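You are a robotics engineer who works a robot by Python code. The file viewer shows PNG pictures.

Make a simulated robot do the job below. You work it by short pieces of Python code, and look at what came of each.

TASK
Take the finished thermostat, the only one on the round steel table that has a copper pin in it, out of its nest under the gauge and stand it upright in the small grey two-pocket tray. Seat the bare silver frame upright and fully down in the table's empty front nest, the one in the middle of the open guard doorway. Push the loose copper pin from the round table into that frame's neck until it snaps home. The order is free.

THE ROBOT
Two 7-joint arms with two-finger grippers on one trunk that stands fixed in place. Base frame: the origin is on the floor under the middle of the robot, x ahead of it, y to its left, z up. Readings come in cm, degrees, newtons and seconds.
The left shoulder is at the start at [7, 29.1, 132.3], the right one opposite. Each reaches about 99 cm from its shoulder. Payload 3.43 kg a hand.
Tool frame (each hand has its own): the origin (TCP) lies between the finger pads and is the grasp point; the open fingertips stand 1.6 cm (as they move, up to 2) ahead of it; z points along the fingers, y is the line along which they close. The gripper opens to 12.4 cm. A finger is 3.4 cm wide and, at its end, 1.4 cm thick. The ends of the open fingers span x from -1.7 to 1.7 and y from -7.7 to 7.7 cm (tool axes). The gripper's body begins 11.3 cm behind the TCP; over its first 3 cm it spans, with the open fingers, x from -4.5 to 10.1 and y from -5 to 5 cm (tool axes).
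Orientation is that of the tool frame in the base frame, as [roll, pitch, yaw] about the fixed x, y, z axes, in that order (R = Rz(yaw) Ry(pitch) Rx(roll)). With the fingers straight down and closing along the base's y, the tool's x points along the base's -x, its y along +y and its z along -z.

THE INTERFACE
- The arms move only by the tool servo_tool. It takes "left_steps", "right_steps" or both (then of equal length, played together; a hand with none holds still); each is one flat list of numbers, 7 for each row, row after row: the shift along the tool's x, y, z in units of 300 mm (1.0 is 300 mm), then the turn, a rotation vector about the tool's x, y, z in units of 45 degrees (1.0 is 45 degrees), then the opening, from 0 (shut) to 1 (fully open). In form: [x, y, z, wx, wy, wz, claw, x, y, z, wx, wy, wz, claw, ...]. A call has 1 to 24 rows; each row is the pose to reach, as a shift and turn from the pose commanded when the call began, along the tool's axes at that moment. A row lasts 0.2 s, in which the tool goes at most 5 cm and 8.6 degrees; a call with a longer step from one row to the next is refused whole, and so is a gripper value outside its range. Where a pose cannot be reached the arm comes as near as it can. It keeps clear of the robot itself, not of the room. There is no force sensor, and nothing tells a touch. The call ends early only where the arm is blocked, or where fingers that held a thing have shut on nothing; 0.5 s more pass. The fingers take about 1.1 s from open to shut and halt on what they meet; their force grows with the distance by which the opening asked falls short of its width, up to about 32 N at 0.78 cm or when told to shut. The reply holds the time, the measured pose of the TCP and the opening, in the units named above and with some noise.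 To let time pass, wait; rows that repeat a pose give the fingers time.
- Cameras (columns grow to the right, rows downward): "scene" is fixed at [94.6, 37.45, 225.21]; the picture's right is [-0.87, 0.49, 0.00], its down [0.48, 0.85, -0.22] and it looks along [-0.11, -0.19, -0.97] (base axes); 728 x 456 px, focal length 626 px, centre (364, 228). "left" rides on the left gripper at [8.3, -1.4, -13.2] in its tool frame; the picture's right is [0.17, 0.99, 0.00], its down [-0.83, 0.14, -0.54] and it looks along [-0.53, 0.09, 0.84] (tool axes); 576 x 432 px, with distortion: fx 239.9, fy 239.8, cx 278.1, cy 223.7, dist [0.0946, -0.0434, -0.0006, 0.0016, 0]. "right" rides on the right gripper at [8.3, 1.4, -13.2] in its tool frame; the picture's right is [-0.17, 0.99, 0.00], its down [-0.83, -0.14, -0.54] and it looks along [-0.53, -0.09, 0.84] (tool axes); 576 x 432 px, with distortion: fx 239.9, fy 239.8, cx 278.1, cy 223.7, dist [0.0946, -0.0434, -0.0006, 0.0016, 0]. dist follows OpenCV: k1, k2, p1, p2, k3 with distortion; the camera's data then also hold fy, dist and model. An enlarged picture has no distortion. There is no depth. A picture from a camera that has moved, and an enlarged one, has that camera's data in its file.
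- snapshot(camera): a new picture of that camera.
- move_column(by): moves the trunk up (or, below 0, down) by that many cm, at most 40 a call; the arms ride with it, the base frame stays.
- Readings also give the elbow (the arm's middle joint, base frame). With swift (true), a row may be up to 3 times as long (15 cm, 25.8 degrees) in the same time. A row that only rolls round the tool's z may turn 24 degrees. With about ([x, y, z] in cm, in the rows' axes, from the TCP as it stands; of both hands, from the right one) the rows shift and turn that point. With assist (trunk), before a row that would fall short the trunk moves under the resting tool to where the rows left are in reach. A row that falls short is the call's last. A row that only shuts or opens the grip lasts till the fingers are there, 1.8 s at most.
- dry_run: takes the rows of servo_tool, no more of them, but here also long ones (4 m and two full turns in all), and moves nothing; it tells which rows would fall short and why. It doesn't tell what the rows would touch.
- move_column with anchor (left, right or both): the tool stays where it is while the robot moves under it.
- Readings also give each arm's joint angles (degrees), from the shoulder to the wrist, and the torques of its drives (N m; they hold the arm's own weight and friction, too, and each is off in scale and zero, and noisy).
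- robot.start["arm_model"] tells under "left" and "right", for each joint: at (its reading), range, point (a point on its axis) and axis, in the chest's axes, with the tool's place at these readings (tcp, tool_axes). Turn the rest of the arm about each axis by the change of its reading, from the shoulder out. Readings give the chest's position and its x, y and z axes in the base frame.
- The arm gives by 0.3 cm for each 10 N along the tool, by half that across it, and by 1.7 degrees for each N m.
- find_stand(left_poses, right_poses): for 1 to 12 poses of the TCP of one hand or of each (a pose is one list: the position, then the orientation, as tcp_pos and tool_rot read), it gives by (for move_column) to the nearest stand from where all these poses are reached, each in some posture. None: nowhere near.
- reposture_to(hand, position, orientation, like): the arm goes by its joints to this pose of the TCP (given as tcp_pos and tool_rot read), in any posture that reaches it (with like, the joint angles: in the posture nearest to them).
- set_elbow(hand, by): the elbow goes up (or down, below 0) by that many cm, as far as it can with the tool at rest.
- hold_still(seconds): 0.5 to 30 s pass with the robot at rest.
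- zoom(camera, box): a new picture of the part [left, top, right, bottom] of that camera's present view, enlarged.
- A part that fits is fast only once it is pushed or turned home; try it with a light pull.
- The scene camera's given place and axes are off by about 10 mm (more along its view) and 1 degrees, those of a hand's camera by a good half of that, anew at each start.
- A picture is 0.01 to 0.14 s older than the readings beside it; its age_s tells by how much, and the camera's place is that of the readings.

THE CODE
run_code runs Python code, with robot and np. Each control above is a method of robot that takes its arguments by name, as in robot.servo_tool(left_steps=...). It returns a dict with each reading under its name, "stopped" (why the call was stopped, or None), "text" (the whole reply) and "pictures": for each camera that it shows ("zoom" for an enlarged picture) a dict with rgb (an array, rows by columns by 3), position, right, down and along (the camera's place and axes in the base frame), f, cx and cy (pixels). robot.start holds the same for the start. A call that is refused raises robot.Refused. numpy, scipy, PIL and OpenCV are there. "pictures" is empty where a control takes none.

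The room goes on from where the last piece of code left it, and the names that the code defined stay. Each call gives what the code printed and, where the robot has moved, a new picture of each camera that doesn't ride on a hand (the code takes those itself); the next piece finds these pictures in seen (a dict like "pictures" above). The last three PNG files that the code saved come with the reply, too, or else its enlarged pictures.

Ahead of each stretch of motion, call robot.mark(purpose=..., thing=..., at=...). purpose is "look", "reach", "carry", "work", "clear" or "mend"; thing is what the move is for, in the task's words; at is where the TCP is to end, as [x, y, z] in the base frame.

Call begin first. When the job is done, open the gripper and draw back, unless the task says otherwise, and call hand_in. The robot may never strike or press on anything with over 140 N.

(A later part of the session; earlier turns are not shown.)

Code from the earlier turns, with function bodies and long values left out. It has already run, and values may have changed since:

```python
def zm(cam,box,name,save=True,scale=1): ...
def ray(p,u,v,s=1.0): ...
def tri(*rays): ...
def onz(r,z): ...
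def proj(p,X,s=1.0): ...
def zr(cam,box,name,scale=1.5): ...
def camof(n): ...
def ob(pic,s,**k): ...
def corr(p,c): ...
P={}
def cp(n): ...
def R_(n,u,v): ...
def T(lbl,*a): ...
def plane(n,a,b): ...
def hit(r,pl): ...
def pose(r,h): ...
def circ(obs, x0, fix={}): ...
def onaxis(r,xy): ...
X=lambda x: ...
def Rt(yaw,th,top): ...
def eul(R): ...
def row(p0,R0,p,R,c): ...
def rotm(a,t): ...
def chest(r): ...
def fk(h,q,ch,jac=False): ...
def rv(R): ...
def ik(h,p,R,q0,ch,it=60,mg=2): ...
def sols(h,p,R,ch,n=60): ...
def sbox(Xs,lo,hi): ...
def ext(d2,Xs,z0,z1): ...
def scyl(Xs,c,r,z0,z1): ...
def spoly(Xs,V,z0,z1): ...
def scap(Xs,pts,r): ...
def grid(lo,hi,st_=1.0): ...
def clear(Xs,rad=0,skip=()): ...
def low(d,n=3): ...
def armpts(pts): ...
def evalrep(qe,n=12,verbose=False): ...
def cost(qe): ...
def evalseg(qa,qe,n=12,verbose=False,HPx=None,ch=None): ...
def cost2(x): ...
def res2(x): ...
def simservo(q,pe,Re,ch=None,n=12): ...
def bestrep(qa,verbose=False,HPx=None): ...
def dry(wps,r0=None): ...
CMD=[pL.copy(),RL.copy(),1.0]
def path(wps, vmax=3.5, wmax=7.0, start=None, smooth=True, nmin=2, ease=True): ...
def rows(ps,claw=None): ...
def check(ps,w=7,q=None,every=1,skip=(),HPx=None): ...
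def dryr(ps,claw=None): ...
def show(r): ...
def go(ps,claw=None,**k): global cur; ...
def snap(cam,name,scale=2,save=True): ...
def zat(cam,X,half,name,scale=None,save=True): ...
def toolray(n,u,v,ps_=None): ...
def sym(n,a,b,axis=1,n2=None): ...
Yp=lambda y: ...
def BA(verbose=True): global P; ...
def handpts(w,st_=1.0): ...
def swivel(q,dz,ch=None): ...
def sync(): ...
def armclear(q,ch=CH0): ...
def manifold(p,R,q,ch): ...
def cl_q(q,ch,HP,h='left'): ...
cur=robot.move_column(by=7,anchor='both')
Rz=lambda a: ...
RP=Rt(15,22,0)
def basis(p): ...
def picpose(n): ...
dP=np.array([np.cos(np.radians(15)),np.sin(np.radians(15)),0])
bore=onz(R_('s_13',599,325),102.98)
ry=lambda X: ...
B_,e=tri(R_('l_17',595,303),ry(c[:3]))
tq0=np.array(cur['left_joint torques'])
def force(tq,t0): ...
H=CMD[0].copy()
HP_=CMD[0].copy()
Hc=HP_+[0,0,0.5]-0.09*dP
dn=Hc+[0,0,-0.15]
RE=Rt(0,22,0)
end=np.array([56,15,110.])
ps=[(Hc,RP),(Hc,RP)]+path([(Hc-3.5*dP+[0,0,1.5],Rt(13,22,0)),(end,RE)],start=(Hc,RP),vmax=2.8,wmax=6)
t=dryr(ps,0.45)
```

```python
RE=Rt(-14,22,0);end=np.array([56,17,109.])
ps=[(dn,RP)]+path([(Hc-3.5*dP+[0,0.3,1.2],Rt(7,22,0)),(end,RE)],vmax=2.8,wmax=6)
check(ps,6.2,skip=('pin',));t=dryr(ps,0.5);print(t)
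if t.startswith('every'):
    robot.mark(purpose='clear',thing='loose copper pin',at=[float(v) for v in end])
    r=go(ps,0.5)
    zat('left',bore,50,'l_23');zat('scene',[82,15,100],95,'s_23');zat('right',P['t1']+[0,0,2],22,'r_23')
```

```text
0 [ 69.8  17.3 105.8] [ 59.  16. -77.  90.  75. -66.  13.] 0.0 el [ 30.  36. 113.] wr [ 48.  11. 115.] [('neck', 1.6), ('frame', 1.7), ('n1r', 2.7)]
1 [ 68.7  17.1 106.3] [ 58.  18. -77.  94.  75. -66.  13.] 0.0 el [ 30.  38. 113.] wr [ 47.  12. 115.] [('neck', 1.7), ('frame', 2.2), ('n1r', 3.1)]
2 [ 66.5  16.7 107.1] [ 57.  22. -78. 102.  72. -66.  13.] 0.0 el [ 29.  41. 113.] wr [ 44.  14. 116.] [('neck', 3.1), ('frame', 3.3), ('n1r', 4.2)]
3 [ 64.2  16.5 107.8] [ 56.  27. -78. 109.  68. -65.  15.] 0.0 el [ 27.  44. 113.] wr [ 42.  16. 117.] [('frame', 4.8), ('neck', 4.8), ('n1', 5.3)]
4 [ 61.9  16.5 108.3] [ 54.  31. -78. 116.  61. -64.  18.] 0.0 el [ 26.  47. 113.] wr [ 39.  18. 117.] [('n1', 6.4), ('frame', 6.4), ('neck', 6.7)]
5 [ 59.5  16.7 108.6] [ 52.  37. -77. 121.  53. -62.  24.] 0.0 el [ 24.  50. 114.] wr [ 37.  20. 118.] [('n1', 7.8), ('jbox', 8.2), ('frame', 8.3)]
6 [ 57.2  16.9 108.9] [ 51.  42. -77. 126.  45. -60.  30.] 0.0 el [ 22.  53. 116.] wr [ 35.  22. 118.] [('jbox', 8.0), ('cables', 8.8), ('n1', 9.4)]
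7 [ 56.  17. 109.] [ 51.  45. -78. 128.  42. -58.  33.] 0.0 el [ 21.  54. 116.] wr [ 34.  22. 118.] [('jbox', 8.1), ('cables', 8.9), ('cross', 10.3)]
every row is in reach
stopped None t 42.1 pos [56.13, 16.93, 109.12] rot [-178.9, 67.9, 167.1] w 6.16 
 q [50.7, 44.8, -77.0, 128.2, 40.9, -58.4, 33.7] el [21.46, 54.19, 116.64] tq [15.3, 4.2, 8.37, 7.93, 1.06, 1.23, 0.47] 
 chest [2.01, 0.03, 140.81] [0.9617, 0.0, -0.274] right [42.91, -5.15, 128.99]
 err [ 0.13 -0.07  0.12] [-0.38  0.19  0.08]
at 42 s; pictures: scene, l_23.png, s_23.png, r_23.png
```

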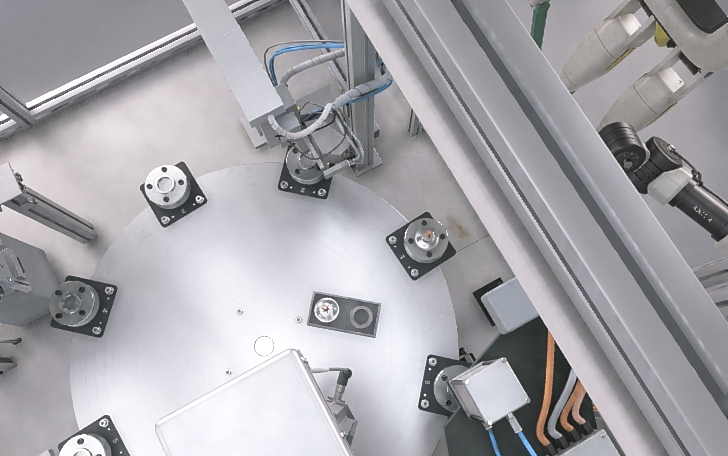

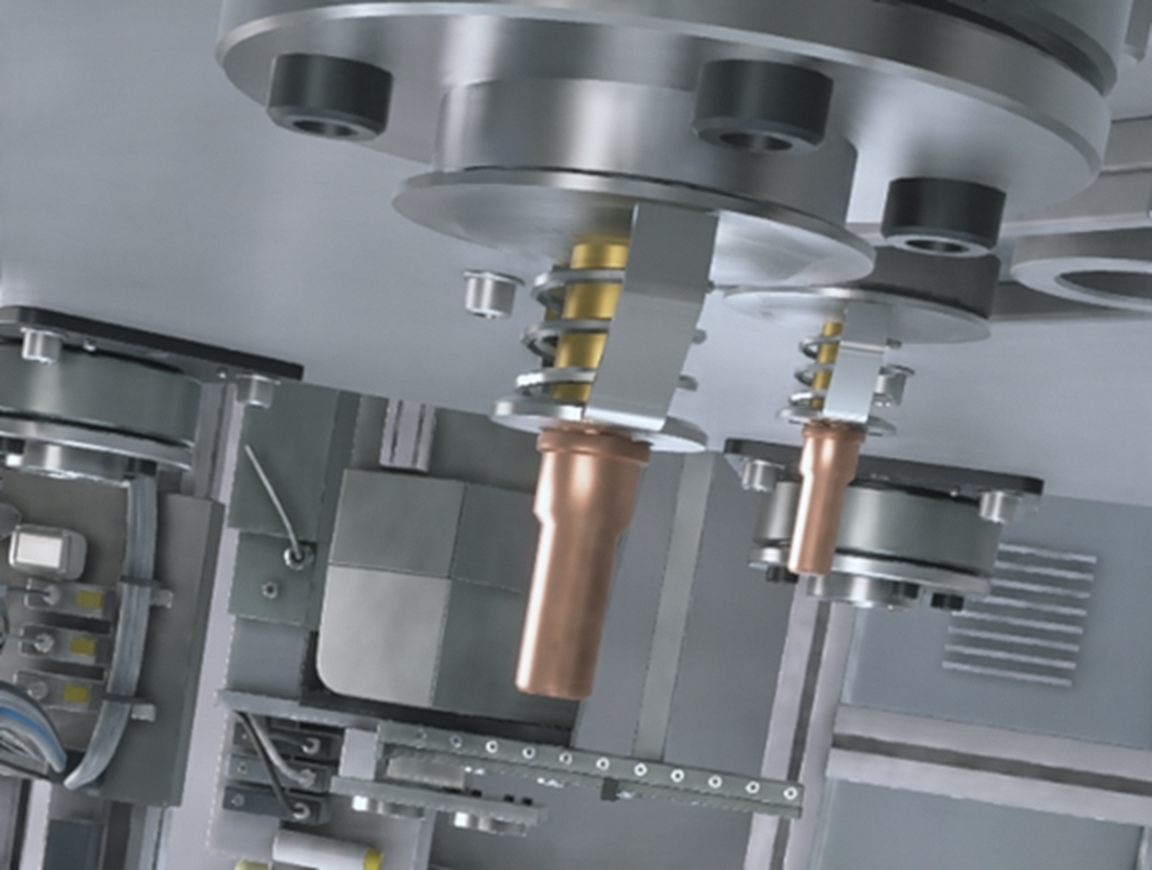

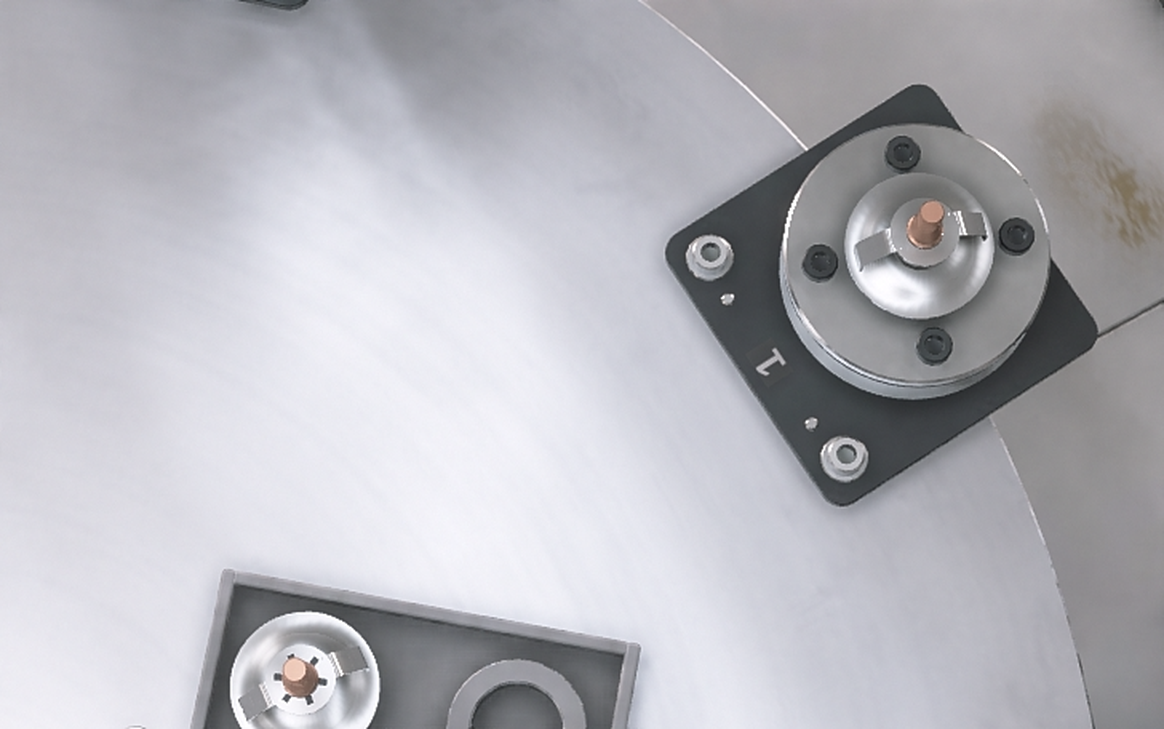

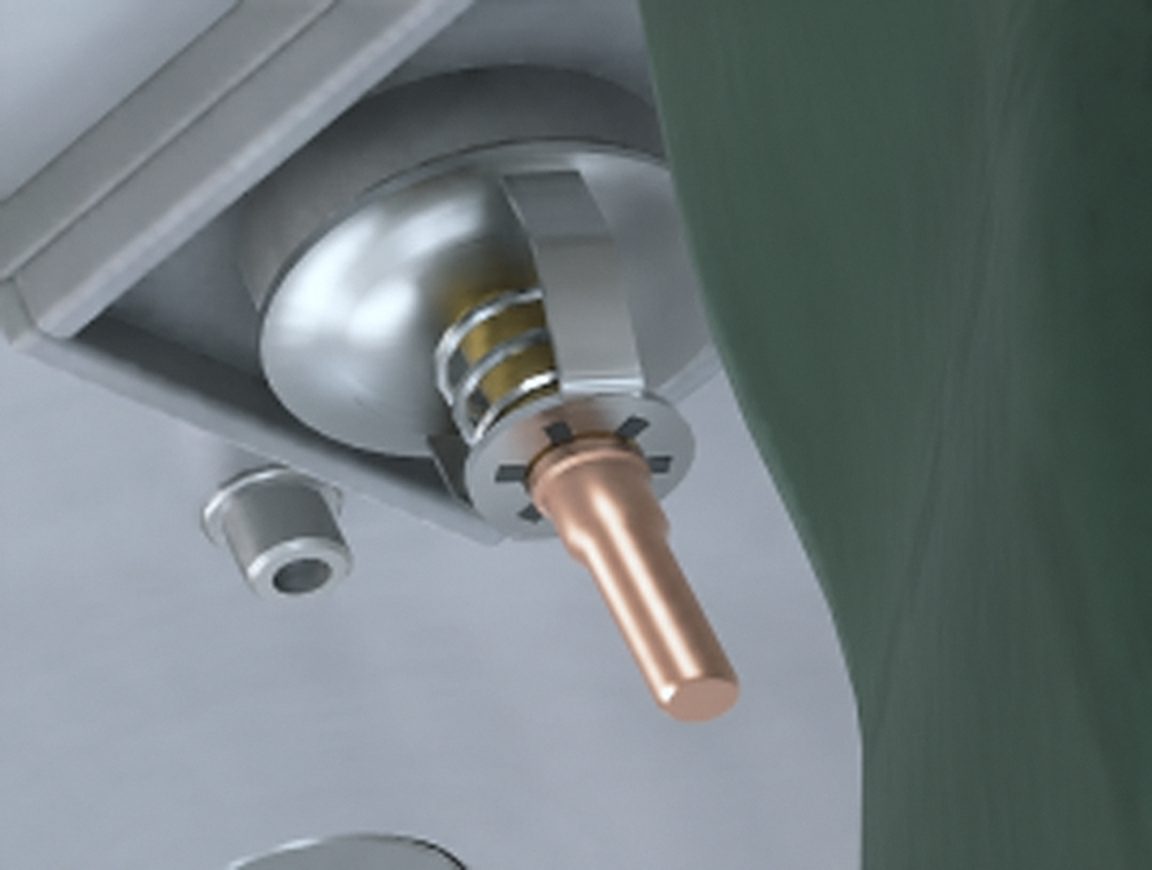

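Request:
hand_in()

```text
Handed in.
```

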